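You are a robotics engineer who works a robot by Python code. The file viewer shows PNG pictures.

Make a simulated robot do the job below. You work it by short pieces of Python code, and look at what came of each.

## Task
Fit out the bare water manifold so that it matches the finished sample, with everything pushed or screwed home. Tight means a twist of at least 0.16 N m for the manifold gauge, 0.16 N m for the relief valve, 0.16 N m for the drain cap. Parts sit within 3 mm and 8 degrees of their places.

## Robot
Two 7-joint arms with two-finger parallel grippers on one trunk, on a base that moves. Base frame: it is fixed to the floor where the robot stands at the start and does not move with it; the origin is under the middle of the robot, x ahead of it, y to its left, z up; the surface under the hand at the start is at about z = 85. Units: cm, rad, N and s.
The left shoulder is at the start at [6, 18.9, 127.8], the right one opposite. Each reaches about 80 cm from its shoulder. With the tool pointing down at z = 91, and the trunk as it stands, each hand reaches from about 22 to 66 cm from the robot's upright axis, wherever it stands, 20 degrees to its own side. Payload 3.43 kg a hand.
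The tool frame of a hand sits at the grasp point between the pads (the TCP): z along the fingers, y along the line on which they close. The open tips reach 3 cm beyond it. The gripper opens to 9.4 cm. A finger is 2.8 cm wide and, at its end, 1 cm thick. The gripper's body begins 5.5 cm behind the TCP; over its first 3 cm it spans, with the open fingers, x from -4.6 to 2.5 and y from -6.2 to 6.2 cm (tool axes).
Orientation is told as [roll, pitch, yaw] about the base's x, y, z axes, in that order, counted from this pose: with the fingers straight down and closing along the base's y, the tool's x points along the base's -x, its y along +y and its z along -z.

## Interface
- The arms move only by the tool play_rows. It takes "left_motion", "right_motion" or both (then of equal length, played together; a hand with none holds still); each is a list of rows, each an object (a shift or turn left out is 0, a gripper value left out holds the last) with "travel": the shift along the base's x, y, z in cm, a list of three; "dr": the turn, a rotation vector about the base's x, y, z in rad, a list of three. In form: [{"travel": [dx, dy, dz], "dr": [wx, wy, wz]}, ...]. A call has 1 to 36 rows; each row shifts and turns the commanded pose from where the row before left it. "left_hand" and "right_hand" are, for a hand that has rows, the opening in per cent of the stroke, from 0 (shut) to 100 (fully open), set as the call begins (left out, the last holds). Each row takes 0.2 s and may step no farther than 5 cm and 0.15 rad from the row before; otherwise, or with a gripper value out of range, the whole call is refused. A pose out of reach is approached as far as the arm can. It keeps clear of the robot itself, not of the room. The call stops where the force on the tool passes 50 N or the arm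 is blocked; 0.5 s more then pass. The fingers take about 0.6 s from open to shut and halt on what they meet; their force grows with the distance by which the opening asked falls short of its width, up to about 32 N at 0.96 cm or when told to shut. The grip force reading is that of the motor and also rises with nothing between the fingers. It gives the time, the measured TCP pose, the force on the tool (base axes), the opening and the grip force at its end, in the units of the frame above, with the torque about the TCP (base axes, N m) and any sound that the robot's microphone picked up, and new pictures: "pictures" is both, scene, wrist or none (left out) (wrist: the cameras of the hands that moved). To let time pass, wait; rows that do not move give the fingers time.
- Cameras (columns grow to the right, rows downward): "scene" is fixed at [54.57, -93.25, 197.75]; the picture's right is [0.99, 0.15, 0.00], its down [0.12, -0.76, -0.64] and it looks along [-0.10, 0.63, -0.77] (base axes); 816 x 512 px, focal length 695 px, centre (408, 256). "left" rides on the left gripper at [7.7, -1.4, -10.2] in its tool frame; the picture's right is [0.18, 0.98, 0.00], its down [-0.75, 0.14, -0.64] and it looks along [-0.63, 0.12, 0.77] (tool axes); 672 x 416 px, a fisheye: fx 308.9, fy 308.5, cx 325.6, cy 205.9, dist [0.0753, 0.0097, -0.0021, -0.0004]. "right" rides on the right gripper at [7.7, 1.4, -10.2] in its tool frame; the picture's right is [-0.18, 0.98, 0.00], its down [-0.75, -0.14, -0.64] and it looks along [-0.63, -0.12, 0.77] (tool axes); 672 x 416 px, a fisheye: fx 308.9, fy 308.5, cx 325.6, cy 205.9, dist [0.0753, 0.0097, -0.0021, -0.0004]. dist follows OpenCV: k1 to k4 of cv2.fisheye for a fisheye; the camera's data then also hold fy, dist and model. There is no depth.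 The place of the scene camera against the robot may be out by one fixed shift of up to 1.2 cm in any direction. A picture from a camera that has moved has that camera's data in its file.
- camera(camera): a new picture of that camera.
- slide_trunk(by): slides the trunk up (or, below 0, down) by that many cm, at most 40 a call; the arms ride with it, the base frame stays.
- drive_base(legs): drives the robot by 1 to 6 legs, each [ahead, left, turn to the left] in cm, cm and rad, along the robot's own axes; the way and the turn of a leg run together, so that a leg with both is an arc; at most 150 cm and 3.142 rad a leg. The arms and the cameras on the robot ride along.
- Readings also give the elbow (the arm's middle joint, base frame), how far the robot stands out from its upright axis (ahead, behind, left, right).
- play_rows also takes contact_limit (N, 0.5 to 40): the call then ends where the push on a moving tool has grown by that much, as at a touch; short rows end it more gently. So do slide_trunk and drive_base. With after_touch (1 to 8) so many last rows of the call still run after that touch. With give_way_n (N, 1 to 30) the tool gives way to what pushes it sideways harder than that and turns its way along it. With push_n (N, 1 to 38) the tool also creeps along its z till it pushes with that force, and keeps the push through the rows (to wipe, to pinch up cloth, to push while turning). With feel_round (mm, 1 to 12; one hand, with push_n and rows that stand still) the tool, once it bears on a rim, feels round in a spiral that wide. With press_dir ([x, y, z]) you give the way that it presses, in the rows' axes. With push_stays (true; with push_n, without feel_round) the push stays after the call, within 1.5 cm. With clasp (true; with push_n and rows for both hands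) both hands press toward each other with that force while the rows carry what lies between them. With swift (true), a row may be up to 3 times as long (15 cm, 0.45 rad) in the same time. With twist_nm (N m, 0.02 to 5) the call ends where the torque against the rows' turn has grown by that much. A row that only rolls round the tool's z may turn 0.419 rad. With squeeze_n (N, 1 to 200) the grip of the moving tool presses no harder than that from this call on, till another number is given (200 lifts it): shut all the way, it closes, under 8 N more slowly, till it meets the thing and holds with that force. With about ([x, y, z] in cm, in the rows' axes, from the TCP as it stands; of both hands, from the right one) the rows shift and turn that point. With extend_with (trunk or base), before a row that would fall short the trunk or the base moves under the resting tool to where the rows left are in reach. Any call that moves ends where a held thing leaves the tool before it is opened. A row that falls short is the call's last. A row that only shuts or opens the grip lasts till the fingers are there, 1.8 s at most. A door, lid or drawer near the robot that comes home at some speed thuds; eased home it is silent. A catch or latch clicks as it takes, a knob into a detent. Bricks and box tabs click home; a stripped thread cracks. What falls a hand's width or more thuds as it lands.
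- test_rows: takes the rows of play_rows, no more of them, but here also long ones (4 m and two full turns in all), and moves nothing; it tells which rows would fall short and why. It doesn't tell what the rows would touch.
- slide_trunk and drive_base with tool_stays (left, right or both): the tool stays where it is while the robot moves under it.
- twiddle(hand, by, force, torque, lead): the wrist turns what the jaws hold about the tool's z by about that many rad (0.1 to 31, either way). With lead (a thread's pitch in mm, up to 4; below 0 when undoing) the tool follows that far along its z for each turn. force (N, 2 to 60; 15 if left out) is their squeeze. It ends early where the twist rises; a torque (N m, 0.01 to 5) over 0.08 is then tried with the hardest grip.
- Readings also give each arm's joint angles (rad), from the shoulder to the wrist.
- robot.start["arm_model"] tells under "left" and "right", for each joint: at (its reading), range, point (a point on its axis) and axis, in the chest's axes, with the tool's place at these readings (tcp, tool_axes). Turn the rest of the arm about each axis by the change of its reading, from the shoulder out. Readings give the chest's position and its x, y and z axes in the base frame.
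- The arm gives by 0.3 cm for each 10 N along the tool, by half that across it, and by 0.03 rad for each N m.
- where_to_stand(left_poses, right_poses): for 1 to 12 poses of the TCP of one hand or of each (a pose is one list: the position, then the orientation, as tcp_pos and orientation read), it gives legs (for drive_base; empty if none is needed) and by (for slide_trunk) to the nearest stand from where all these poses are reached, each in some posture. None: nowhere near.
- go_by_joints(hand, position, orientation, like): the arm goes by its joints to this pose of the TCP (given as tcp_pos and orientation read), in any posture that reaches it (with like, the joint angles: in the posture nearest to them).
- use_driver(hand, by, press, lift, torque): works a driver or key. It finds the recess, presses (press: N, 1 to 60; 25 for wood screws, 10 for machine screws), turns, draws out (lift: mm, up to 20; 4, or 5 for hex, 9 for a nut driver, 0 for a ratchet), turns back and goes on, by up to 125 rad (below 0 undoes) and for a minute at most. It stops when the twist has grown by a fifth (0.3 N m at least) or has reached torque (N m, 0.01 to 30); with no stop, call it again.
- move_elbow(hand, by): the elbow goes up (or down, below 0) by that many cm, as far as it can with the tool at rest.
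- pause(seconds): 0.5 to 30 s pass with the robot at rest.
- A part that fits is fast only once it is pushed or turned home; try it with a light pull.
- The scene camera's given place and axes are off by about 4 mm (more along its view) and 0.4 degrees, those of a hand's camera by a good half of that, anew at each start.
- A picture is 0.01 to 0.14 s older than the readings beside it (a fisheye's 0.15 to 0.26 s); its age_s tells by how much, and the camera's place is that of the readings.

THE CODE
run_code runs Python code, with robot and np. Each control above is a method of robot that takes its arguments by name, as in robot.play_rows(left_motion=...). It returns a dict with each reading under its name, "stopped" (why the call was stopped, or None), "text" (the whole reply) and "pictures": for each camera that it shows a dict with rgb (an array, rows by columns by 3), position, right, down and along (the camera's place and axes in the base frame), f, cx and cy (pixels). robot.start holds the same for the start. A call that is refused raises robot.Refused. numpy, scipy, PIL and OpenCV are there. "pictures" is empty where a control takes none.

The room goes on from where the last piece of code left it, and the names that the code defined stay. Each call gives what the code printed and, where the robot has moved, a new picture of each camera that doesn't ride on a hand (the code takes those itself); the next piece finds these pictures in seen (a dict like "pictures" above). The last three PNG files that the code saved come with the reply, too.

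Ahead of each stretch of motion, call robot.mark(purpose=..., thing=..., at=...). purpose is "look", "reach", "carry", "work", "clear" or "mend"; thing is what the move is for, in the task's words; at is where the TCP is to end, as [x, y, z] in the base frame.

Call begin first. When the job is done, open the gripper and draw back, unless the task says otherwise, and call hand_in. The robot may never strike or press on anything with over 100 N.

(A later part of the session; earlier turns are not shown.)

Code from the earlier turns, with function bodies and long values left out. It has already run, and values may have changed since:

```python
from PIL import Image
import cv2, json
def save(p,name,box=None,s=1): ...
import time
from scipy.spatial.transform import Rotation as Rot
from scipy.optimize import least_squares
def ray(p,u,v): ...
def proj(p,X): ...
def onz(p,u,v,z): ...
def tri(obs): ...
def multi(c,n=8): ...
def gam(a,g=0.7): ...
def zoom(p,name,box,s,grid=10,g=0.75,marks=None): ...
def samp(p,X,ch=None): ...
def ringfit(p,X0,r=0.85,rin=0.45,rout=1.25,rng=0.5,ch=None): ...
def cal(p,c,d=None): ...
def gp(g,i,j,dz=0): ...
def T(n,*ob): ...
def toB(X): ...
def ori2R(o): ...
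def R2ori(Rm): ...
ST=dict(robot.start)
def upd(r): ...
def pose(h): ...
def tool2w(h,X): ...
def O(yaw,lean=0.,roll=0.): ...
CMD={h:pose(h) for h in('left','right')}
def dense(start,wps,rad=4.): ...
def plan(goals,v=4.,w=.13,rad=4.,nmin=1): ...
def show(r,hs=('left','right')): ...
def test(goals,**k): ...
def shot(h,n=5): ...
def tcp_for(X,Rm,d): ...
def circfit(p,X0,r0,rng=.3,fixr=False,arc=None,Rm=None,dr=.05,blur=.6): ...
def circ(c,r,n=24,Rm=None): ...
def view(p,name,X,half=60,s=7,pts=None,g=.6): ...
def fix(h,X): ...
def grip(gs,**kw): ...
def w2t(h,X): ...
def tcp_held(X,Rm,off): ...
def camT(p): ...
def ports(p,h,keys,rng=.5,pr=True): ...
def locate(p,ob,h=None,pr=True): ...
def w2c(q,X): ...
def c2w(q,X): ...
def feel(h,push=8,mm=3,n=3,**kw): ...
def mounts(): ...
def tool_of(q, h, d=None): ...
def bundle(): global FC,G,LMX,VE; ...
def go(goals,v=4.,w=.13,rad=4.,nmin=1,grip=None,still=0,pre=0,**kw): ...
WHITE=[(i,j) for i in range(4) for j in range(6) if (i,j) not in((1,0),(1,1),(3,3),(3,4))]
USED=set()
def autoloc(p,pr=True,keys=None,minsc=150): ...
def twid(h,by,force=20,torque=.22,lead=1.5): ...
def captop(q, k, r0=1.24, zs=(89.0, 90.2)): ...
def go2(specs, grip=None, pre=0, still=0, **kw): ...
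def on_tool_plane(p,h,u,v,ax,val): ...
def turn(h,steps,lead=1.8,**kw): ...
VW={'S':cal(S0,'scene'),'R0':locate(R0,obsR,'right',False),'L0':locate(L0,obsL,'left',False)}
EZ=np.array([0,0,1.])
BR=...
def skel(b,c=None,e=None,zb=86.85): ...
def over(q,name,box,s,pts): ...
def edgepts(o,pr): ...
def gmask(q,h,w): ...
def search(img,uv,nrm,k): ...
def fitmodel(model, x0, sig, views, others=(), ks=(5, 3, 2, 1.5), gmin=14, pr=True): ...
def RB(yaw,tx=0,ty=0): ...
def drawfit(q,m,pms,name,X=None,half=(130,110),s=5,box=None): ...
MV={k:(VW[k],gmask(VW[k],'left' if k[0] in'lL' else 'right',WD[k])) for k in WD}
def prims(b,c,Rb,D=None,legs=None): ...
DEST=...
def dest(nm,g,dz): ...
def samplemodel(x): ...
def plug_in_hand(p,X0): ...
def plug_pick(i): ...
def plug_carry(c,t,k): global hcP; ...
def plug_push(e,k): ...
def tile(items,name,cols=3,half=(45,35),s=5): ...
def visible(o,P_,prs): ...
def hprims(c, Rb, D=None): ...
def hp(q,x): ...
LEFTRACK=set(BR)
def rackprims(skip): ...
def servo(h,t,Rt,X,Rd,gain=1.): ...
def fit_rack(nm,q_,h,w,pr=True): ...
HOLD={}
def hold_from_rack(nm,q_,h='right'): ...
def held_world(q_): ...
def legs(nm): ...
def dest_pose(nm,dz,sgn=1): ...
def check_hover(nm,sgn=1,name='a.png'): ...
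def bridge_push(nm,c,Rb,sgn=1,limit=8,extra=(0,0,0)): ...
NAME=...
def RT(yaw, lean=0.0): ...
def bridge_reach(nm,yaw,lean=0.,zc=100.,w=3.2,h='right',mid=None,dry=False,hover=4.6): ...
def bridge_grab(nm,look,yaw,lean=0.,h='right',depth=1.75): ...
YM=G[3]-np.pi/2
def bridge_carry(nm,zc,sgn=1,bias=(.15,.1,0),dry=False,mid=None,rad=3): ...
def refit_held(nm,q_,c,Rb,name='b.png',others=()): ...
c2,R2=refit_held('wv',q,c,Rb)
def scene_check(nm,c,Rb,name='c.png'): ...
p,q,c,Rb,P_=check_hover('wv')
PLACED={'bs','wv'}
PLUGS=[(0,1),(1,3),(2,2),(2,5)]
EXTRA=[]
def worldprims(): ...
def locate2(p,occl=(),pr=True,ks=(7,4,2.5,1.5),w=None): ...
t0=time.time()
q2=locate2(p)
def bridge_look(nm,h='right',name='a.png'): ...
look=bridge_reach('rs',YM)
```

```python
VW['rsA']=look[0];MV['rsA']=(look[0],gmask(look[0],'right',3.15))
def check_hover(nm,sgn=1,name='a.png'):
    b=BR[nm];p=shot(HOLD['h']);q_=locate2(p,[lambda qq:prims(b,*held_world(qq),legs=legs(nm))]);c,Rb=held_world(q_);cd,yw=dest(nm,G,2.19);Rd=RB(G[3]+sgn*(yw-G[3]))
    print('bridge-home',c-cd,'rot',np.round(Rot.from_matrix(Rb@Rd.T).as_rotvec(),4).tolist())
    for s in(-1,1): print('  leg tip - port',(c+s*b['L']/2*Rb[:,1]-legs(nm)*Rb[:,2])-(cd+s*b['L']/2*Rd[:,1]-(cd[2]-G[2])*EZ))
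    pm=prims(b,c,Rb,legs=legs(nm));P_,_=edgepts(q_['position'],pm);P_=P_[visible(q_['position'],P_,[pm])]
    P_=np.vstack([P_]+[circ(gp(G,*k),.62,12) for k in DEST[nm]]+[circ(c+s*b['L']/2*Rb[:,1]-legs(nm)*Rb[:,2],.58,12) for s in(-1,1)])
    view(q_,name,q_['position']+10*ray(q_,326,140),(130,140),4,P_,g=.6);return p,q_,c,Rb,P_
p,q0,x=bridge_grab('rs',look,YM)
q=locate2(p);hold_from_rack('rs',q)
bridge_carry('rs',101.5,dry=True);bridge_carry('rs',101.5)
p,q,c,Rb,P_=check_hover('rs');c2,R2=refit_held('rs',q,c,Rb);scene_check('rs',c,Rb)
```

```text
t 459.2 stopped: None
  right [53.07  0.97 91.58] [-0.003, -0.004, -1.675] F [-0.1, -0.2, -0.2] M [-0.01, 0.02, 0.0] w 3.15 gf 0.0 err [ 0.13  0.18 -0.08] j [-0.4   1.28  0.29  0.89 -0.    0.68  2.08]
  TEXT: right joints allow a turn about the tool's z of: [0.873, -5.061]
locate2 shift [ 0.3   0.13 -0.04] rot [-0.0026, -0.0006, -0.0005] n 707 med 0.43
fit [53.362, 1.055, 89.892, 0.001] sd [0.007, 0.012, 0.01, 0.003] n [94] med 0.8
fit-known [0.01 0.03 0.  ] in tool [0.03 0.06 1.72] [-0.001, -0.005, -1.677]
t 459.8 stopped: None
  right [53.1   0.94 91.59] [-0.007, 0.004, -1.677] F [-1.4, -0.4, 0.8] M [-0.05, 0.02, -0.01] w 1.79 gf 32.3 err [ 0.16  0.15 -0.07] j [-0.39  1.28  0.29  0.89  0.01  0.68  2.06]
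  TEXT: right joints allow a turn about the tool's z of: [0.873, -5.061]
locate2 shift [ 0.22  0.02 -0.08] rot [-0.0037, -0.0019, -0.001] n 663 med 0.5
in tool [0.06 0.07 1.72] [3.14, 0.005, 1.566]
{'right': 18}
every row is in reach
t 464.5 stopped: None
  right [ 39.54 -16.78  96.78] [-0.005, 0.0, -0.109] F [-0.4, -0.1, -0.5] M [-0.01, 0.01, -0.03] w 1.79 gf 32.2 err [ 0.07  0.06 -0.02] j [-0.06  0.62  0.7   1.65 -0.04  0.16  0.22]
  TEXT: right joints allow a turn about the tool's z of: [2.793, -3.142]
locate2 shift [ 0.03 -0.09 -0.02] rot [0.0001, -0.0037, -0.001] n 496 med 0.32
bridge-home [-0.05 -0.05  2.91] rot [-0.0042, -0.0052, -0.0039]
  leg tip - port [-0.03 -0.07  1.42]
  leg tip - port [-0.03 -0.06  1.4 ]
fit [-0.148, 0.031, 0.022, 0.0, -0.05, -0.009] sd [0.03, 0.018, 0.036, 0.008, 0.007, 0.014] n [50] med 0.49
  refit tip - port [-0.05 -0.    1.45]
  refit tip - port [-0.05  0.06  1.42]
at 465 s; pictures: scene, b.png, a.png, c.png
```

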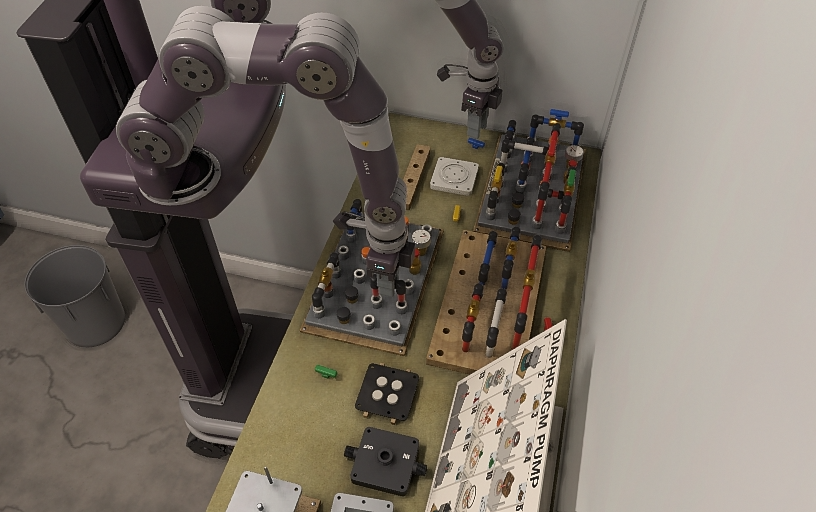

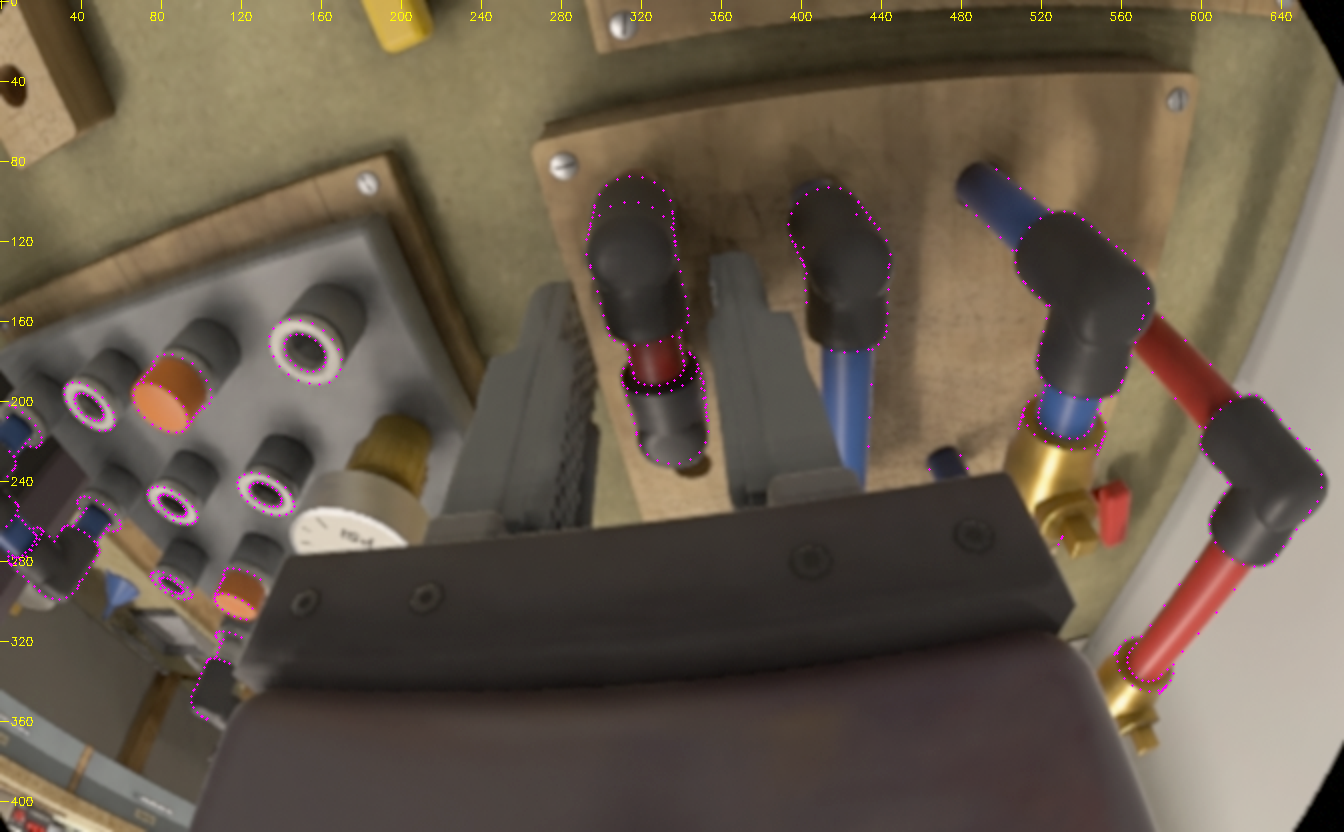

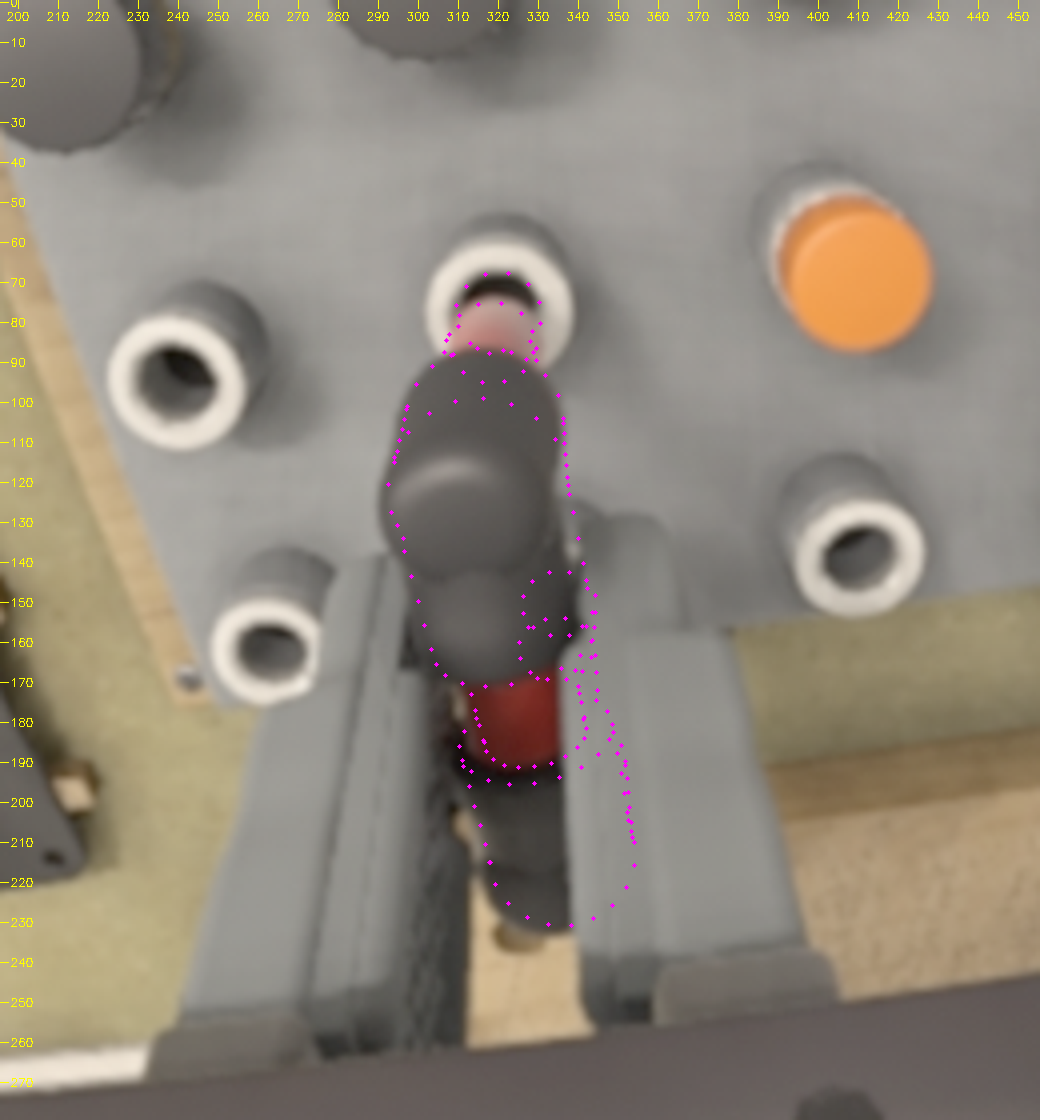

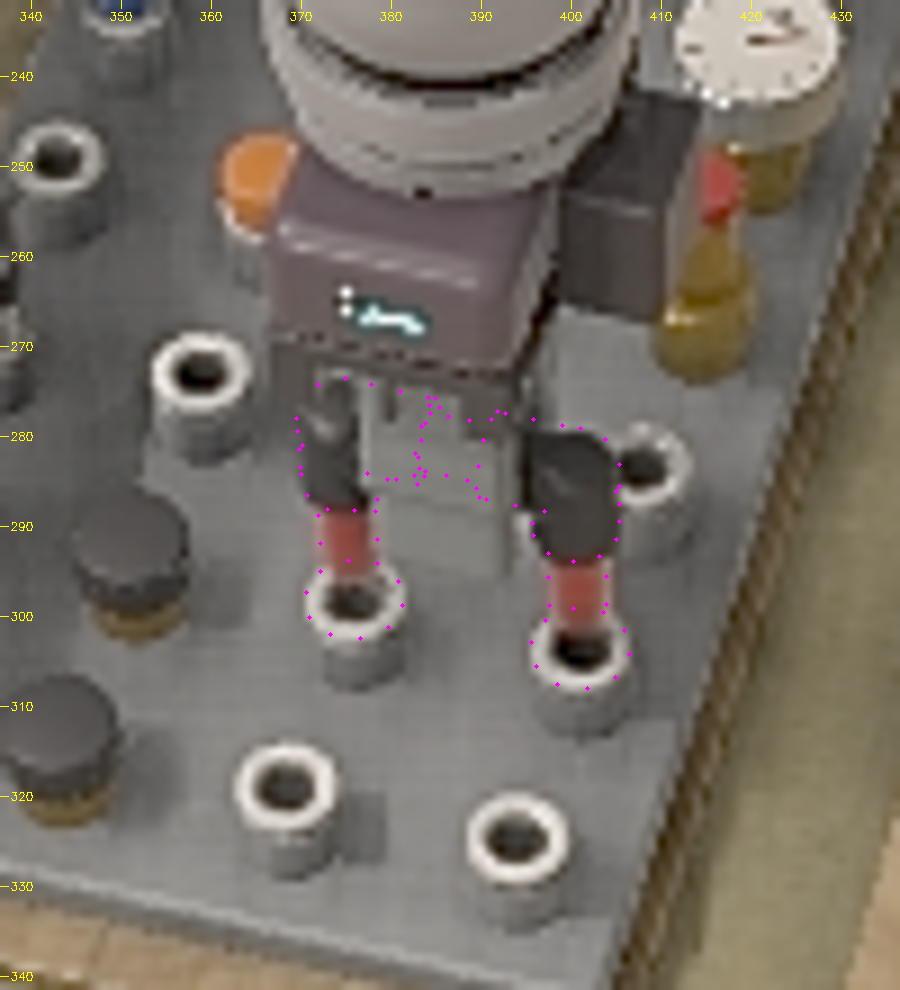

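```python
def finish(nm,r,sgn=1):
    USED.update(DEST[nm]);p,q_,c,Rb,P_=check_hover(nm,sgn,'b.png');cd,yw=dest(nm,G,2.19);scene_check(nm,cd,RB(yw))
    ok='snap' in r['text'] and abs(c[2]-cd[2])<.2
    if ok: PLACED.add(nm)
    print('HOME' if ok else 'NOT SURE');return ok
r=bridge_push('rs',c,Rb,limit=12,extra=(0,0,0))
if finish('rs',r):
    bridge_reach('b2',YM,dry=True);bridge_reach('b2',YM,lean=.12,dry=True)
```

```text
t 467.8 stopped: stopped in row 14 (right hand): the force on the tool changed by as much as was asked; the commanded pose now lies on the row's line, as far along as the tool got
  right [ 39.67 -16.65  93.76] [-0.007, 0.005, -0.109] F [-0.9, 4.3, 1.7] M [0.08, -0.04, -0.02] w 1.79 gf 31.6 err [0. 0. 0.] j [-0.07  0.72  0.71  1.58 -0.04  0.13  0.21]
  TEXT: right joints allow a turn about the tool's z of: [2.793, -3.142] | heard: snap | stopped in row 14 (right hand): the force on the tool changed by as much as was asked; the commanded pose now lies on the row's line, as far along as the tool got
locate2 shift [ 0.07 -0.12 -0.05] rot [-0.0007, -0.0034, -0.0003] n 467 med 0.33
bridge-home [ 0.02  0.14 -0.02] rot [-0.0031, 0.0029, -0.0011]
  leg tip - port [ 0.01  0.12 -1.53]
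  leg tip - port [ 0.01  0.13 -1.51]
HOME
{'right': 17}
every row is in reach
{'right': 17}
every row is in reach
at 468 s; pictures: scene, b.png, c.png
```

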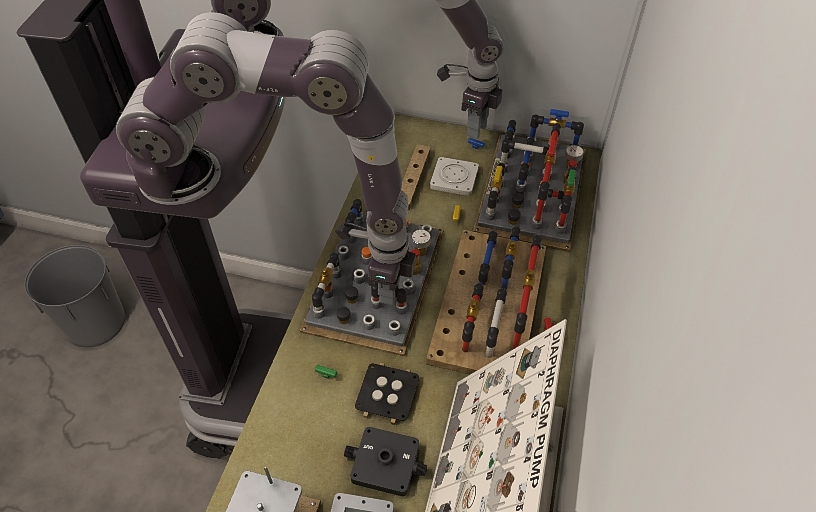

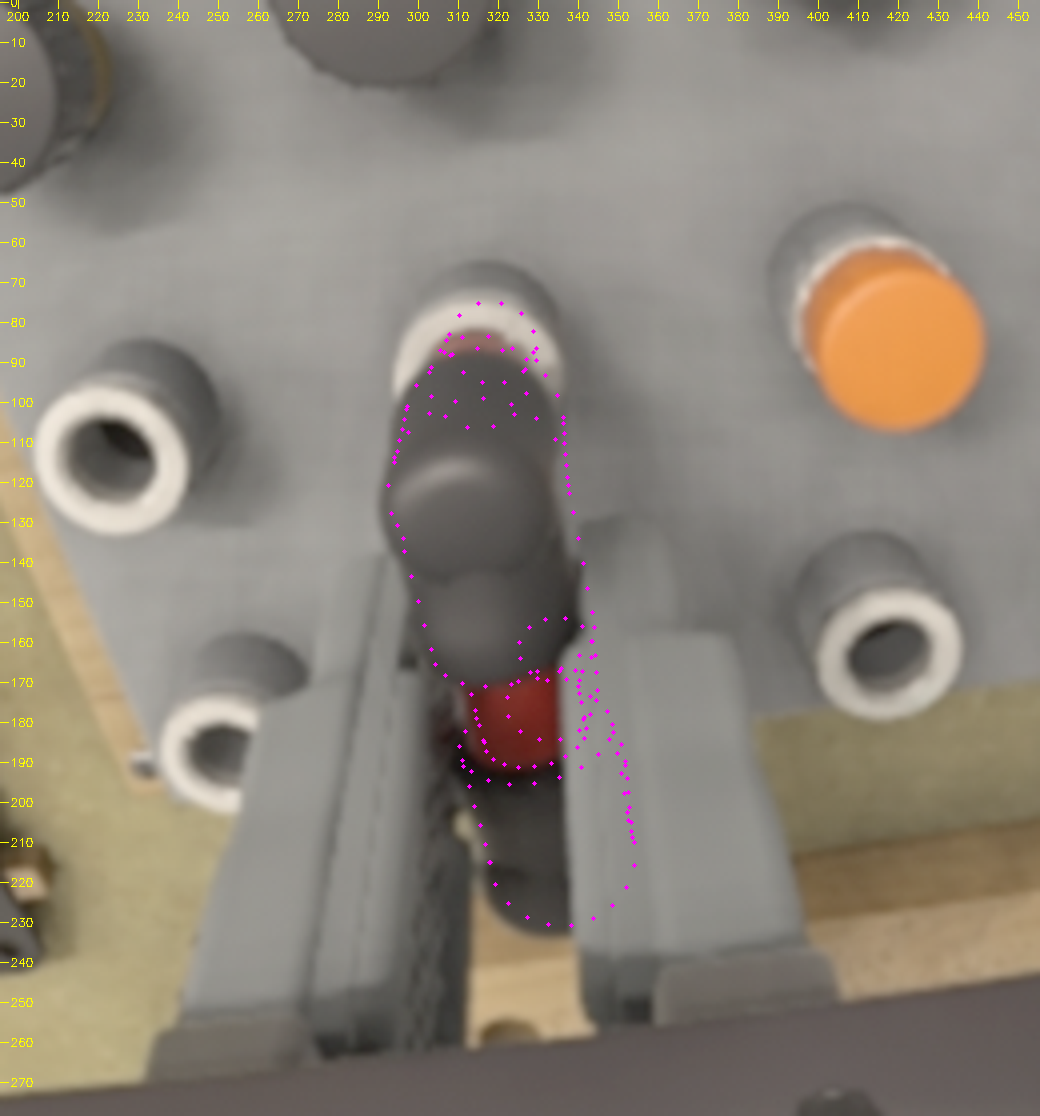

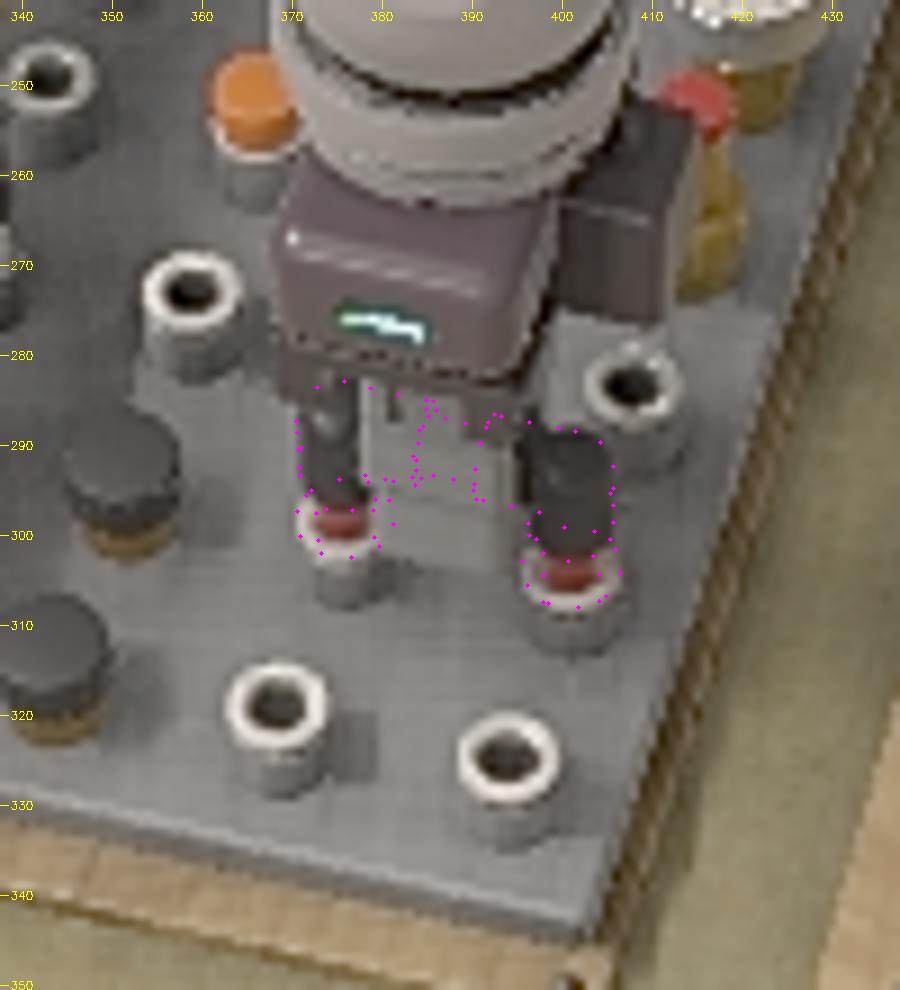

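```python
look=bridge_reach('b2',YM,w=2.7)
```

```text
t 474.0 stopped: None
  right [57.16 -3.09 94.61] [0.0, 0.001, -1.669] F [-0.6, 0.0, -0.5] M [-0.03, 0.01, 0.02] w 2.68 gf 0.1 err [-0.02 -0.09  0.15] j [-0.3   1.3   0.22  0.81 -0.    0.8   1.97]
  TEXT: right joints allow a turn about the tool's z of: [1.047, -4.887]
locate2 shift [ 0.26 -0.02 -0.08] rot [-0.0006, -0.0004, -0.0001] n 827 med 0.55
fit [57.394, -2.881, 89.863, 0.004] sd [0.007, 0.009, 0.01, 0.002] n [85] med 0.64
fit-known [0.01 0.01 0.  ] in tool [ 0.07 -0.07  4.59] [0.003, 0.0, -1.668]
at 474 s; pictures: scene, a.png
```

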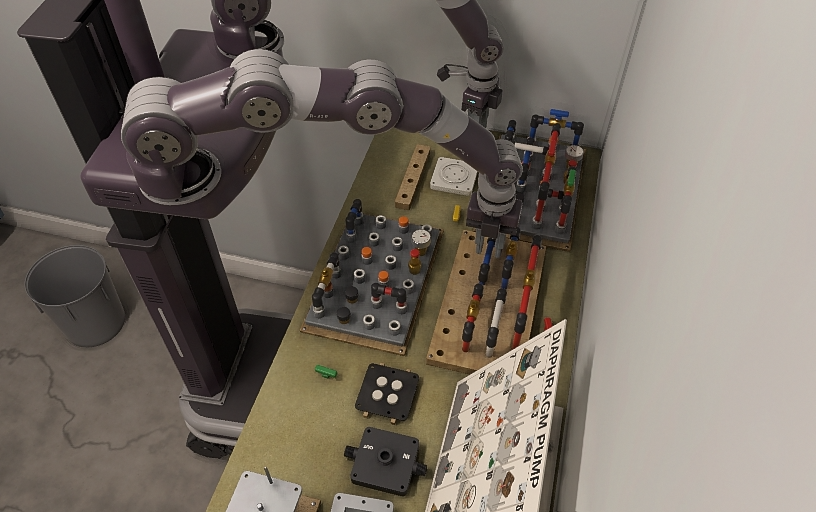

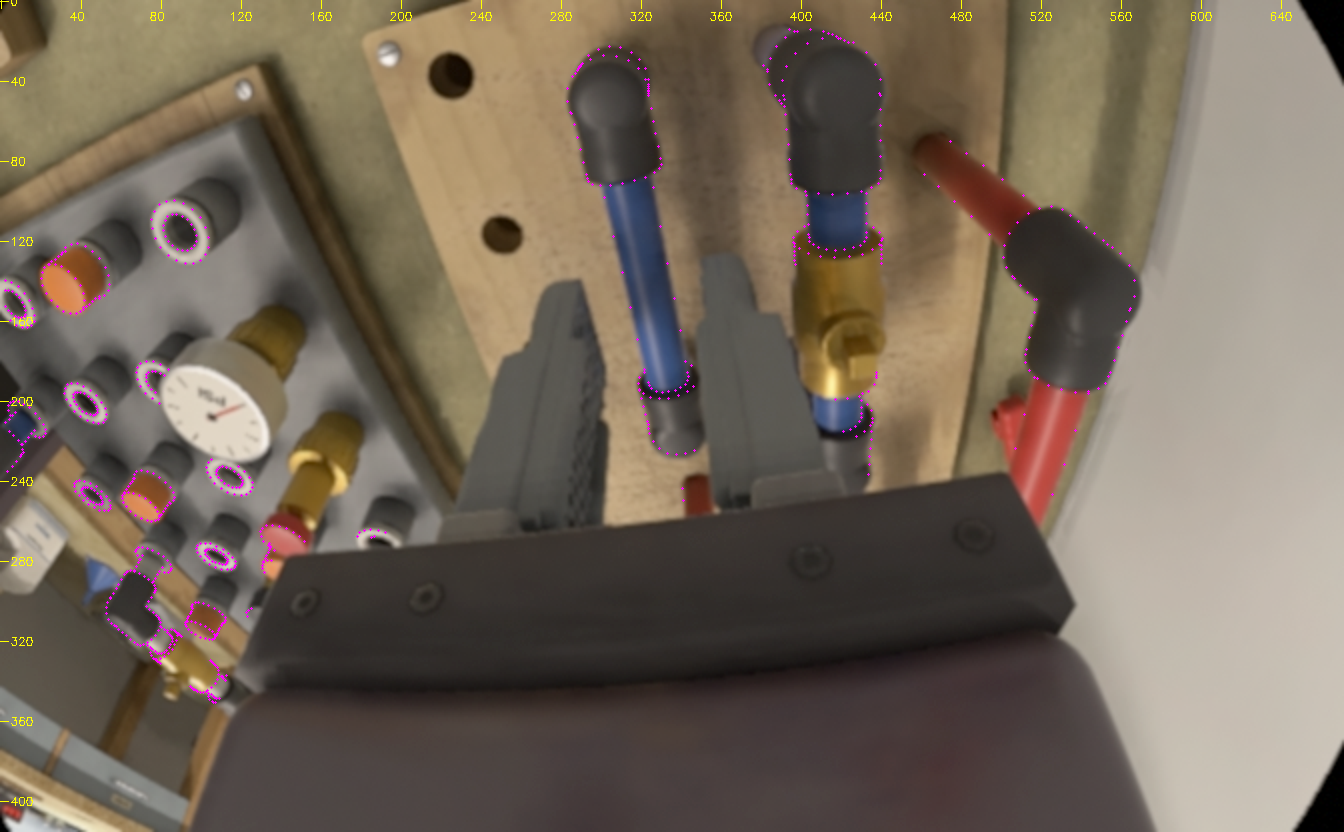

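```python
def bridge_grab(nm,look,yaw,lean=0.,h='right',depth=1.75):
    q_,x,t_,R_=look;Rd=RT(yaw,lean);aim=lambda x:x[:3]-Rd@[0,-.04,depth];X,Rc=servo(h,t_,R_,aim(x),Rd);p0=CMD[h][0];d=X-p0;ax=Rd[:,2]*(d@Rd[:,2])
    go({h:[(X-ax*.5,Rc,.6),(X,Rc)]},v=.7,still=1)
    q_,x,t_,R_=bridge_look(nm,h,'b.png');off=(x[:3]-t_)@R_
    if abs(off[1]+.04)>.09:
        X,Rc=servo(h,t_,R_,aim(x),Rd,.8);go({h:[(X,Rc)]},grip={h:ST[h+'_width']-.4},still=1)
    grip({h:0});p=shot(h);return p,q_,x
p,q0,x=bridge_grab('b2',look,YM)
q=locate2(p);hold_from_rack('b2',q)
bridge_carry('b2',101.5,dry=True);bridge_carry('b2',101.5)
p,q,c,Rb,P_=check_hover('b2');c2,R2=refit_held('b2',q,c,Rb);scene_check('b2',c,Rb)
```

```text
t 475.5 stopped: None
  right [57.16 -2.92 91.47] [-0.003, -0.005, -1.677] F [0.5, 0.4, 0.0] M [0.04, 0.01, 0.01] w 2.68 gf 0.1 err [-0.01 -0.   -0.15] j [-0.3   1.41  0.2   0.73 -0.    0.8   1.98]
  TEXT: right joints allow a turn about the tool's z of: [1.047, -4.887]
locate2 shift [0.17 0.01 0.09] rot [-0.0006, -0.0009, -0.0009] n 668 med 0.55
fit [57.385, -2.886, 89.866, 0.005] sd [0.006, 0.008, 0.01, 0.002] n [73] med 0.49
fit-known [0.   0.01 0.  ] in tool [0.04 0.04 1.8 ] [0.0, -0.002, -1.677]
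t 476.1 stopped: None
  right [57.12 -2.95 91.48] [-0.004, -0.005, -1.677] F [0.5, -0.4, 0.6] M [0.04, 0.01, 0.01] w 1.13 gf 32.3 err [-0.05 -0.03 -0.14] j [-0.3   1.41  0.2   0.73 -0.    0.8   1.98]
  TEXT: right joints allow a turn about the tool's z of: [1.047, -4.887]
locate2 shift [ 0.26  0.02 -0.08] rot [-0.0008, -0.0005, -0.0011] n 640 med 0.57
in tool [ 0.03 -0.    1.66] [-3.139, 0.001, 1.567]
{'right': 14}
every row is in reach
t 479.4 stopped: None
  right [32.87 -6.29 96.81] [-0.004, -0.005, -1.677] F [-0.2, -0.3, 0.5] M [-0.01, 0.0, -0.03] w 1.13 gf 32.6 err [-0.1  -0.19  0.1 ] j [-0.44  0.51  0.8   1.75 -0.03  0.07  2.15]
  TEXT: right joints allow a turn about the tool's z of: [3.665, -6.283]
locate2 shift [ 0.38  0.05 -0.06] rot [-0.0027, 0.0031, -0.002] n 716 med 0.33
bridge-home [ 0.06 -0.16  2.94] rot [-0.0009, 0.0042, -0.001]
  leg tip - port [ 0.04 -0.17  1.45]
  leg tip - port [ 0.05 -0.17  1.44]
fit [-0.06, 0.003, -0.012, 0.001, -0.022, -0.005] sd [0.044, 0.014, 0.04, 0.006, 0.012, 0.011] n [46] med 0.85
  refit tip - port [ 0.05 -0.16  1.44]
  refit tip - port [ 0.12 -0.17  1.43]
at 479 s; pictures: scene, b.png, a.png, c.png
```

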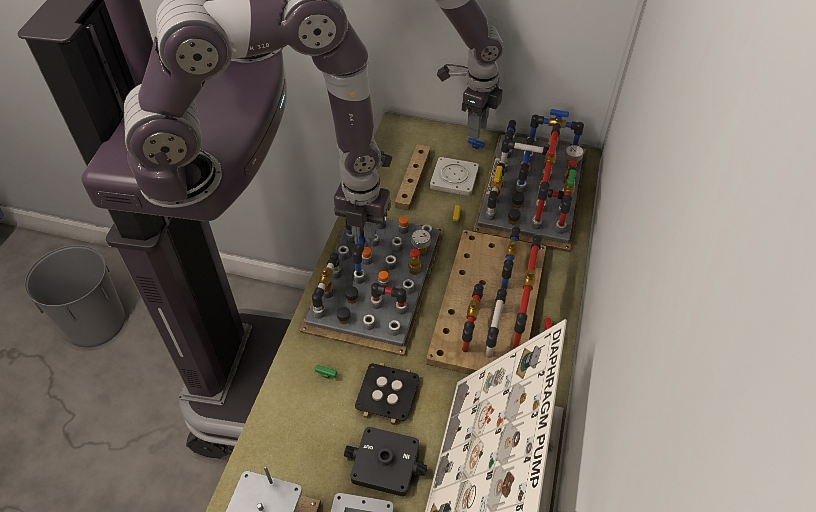

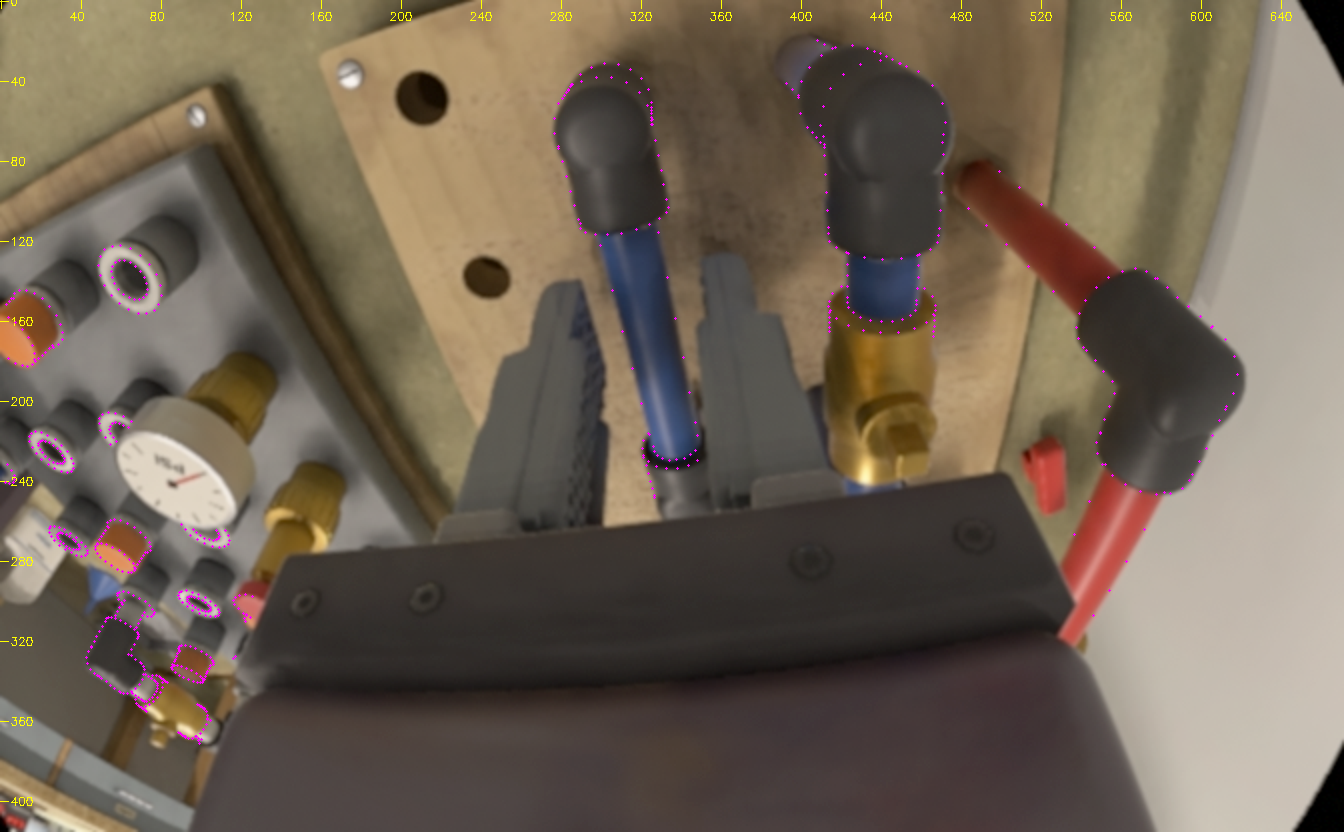

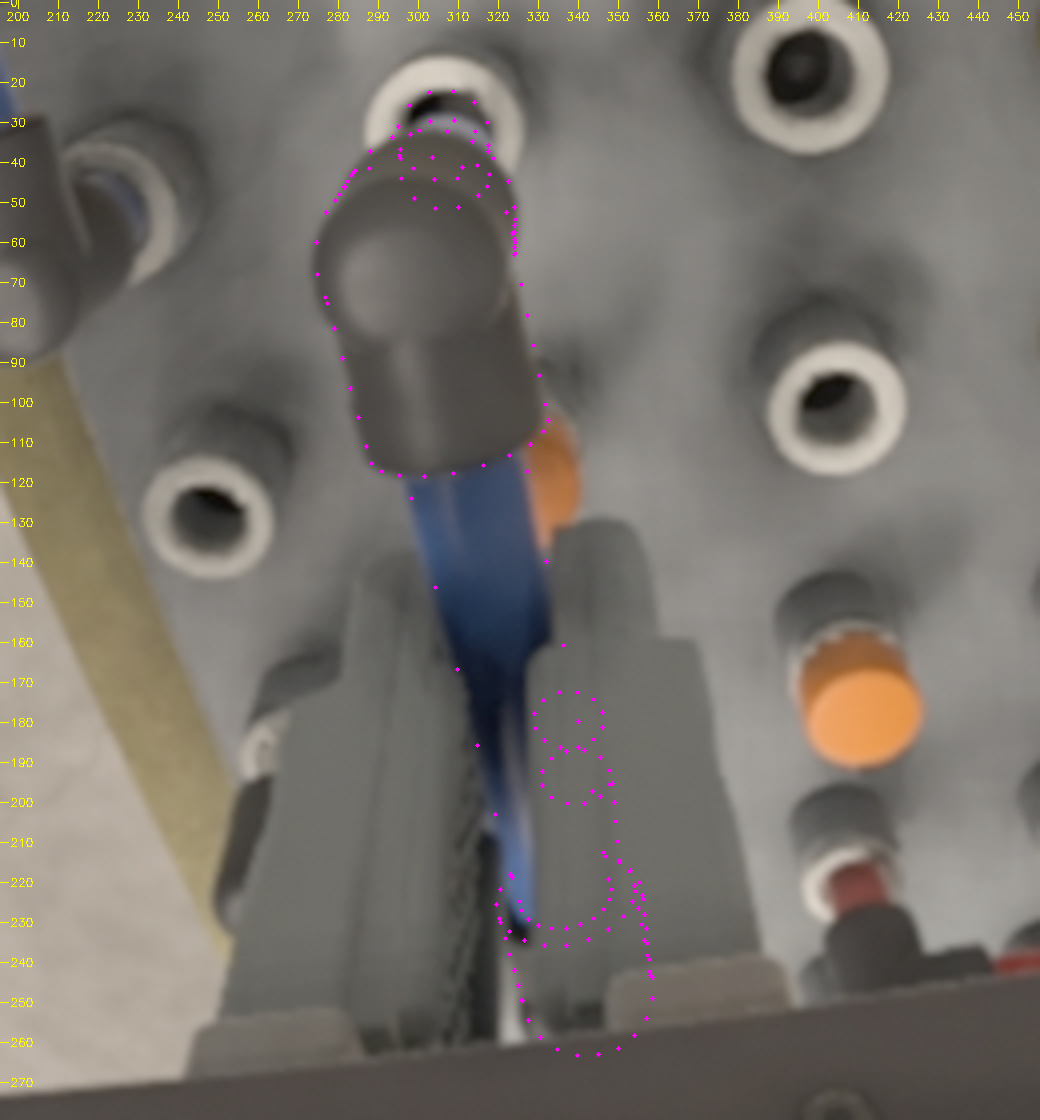

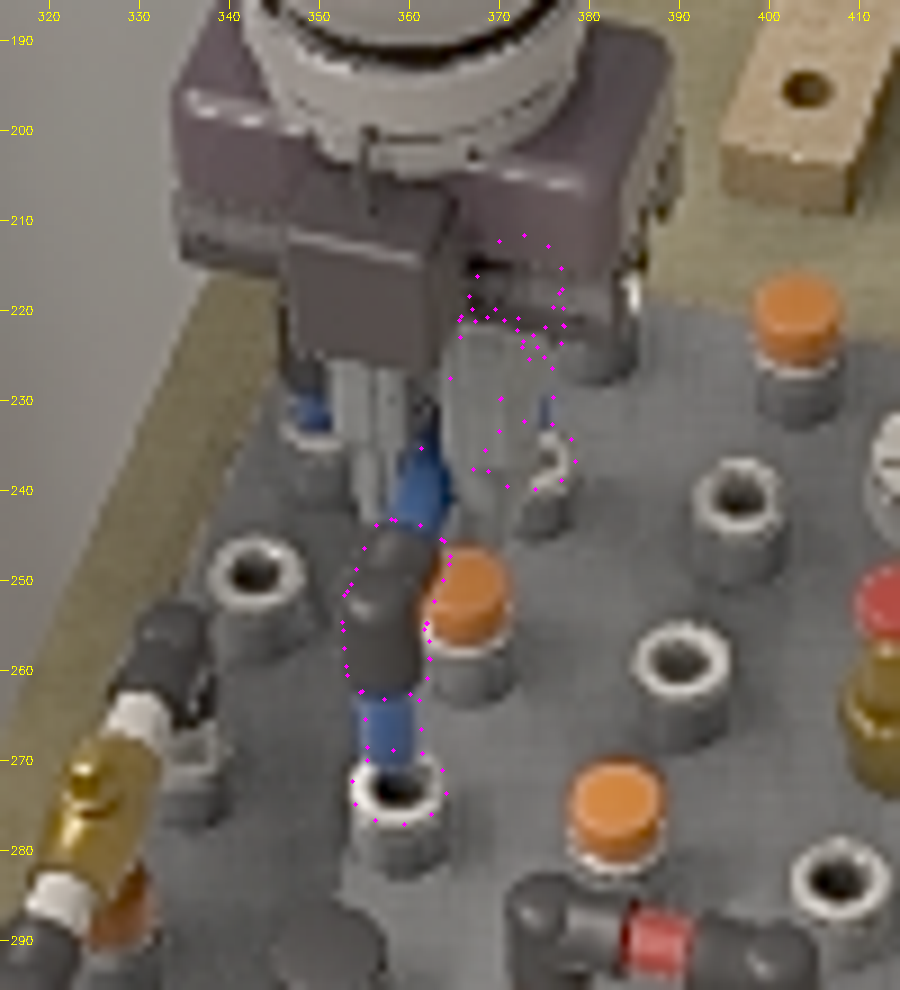

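```python
r=bridge_push('b2',c,Rb,limit=12,extra=(0,0,0))
if finish('b2',r):
    bridge_reach('rv',YM,dry=True,zc=101.5)
```

```text
t 482.5 stopped: stopped in row 13 (right hand): the force on the tool changed by as much as was asked; the commanded pose now lies on the row's line, as far along as the tool got
  right [32.9  -6.15 93.89] [0.007, -0.003, -1.676] F [1.2, -2.9, -1.3] M [-0.04, -0.07, 0.01] w 1.13 gf 32.0 err [0. 0. 0.] j [-0.45  0.57  0.89  1.63 -0.13  0.04  2.25]
  TEXT: right joints allow a turn about the tool's z of: [3.665, -6.283] | heard: snap | stopped in row 13 (right hand): the force on the tool changed by as much as was asked; the commanded pose now lies on the row's line, as far along as the tool got
locate2 shift [ 0.27  0.1  -0.13] rot [-0.0028, 0.0006, -0.0018] n 539 med 0.37
bridge-home [0.06 0.01 0.01] rot [-0.0006, -0.0058, 0.0013]
  leg tip - port [ 0.1   0.01 -1.49]
  leg tip - port [ 0.08  0.01 -1.49]
HOME
{'right': 12}
every row is in reach
at 483 s; pictures: scene, b.png, c.png
```

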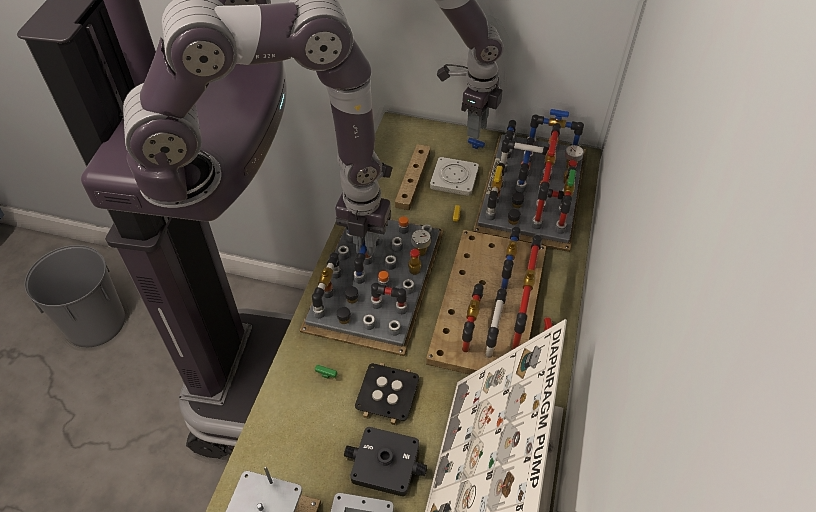

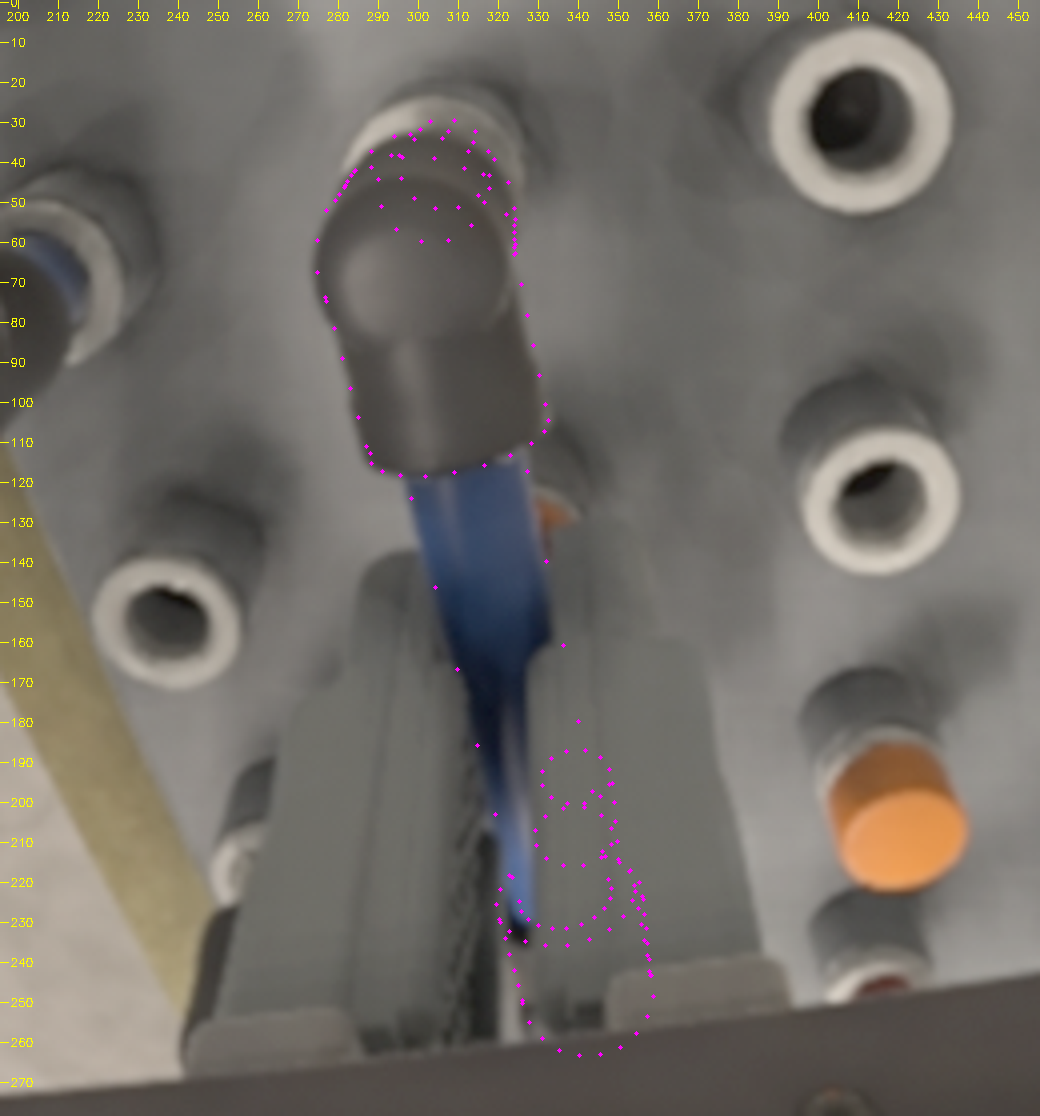

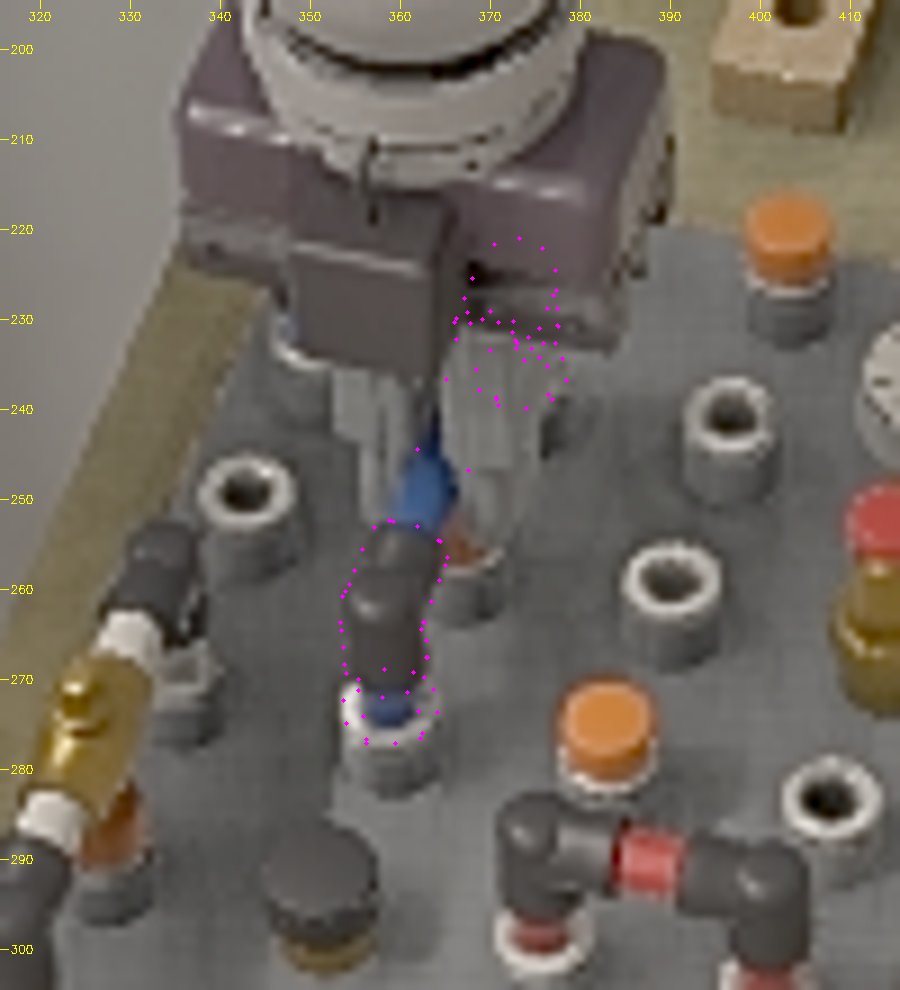

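```python
look=bridge_reach('rv',YM,zc=101.5)
if np.abs(look[1][:3]-BR['rv']['c']).max()<.15:
    p,q0,x=bridge_grab('rv',look,YM,depth=1.9)
    q=locate2(p);hold_from_rack('rv',q)
    bridge_carry('rv',102,dry=True)
```

```text
t 486.2 stopped: None
  right [ 55.56 -18.93  96.93] [-0.004, 0.002, -1.674] F [0.3, 0.3, 0.0] M [0.01, -0.03, 0.03] w 3.24 gf 0.1 err [ 0.03 -0.03 -0.12] j [0.   1.02 0.41 1.04 0.   0.67 1.67]
  TEXT: right joints allow a turn about the tool's z of: [1.222, -4.538]
locate2 shift [ 0.3  -0.07  0.1 ] rot [-0.0005, 0.0016, -0.0017] n 835 med 0.45
fit [55.734, -18.81, 92.458, 0.002] sd [0.005, 0.009, 0.011, 0.001] n [166] med 0.65
fit-known [ 0.   -0.01  0.  ] in tool [ 0.06 -0.    4.47] [-0.004, -0.001, -1.674]
t 487.7 stopped: None
  right [ 55.57 -18.99  94.41] [0.005, 0.002, -1.664] F [0.0, -0.6, 0.2] M [-0.01, 0.01, 0.01] w 3.24 gf 0.0 err [ 0.01 -0.15 -0.08] j [0.   1.09 0.41 1.   0.   0.64 1.66]
  TEXT: right joints allow a turn about the tool's z of: [1.222, -4.538]
locate2 shift [0.11 0.03 0.15] rot [-0.0011, -0.0022, 0.0016] n 723 med 0.48
fit [55.738, -18.816, 92.462, 0.001] sd [0.005, 0.011, 0.016, 0.002] n [162] med 0.96
fit-known [ 0.01 -0.02  0.01] in tool [-0.07 -0.05  1.95] [0.005, 0.0, -1.664]
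t 488.3 stopped: None
  right [ 55.64 -18.73  94.4 ] [0.005, 0.001, -1.664] F [-0.4, -1.0, -0.4] M [0.04, 0.01, 0.01] w 1.96 gf 31.7 err [ 0.08  0.11 -0.09] j [0.   1.09 0.41 1.   0.   0.64 1.67]
  TEXT: right joints allow a turn about the tool's z of: [1.222, -4.538]
locate2 shift [ 0.29  0.05 -0.12] rot [-0.0005, 0.0012, 0.0003] n 680 med 0.54
in tool [-0.08 -0.02  1.86] [3.14, -0.001, 1.577]
{'right': 9}
every row is in reach
at 488 s; pictures: scene, a.png, b.png
```

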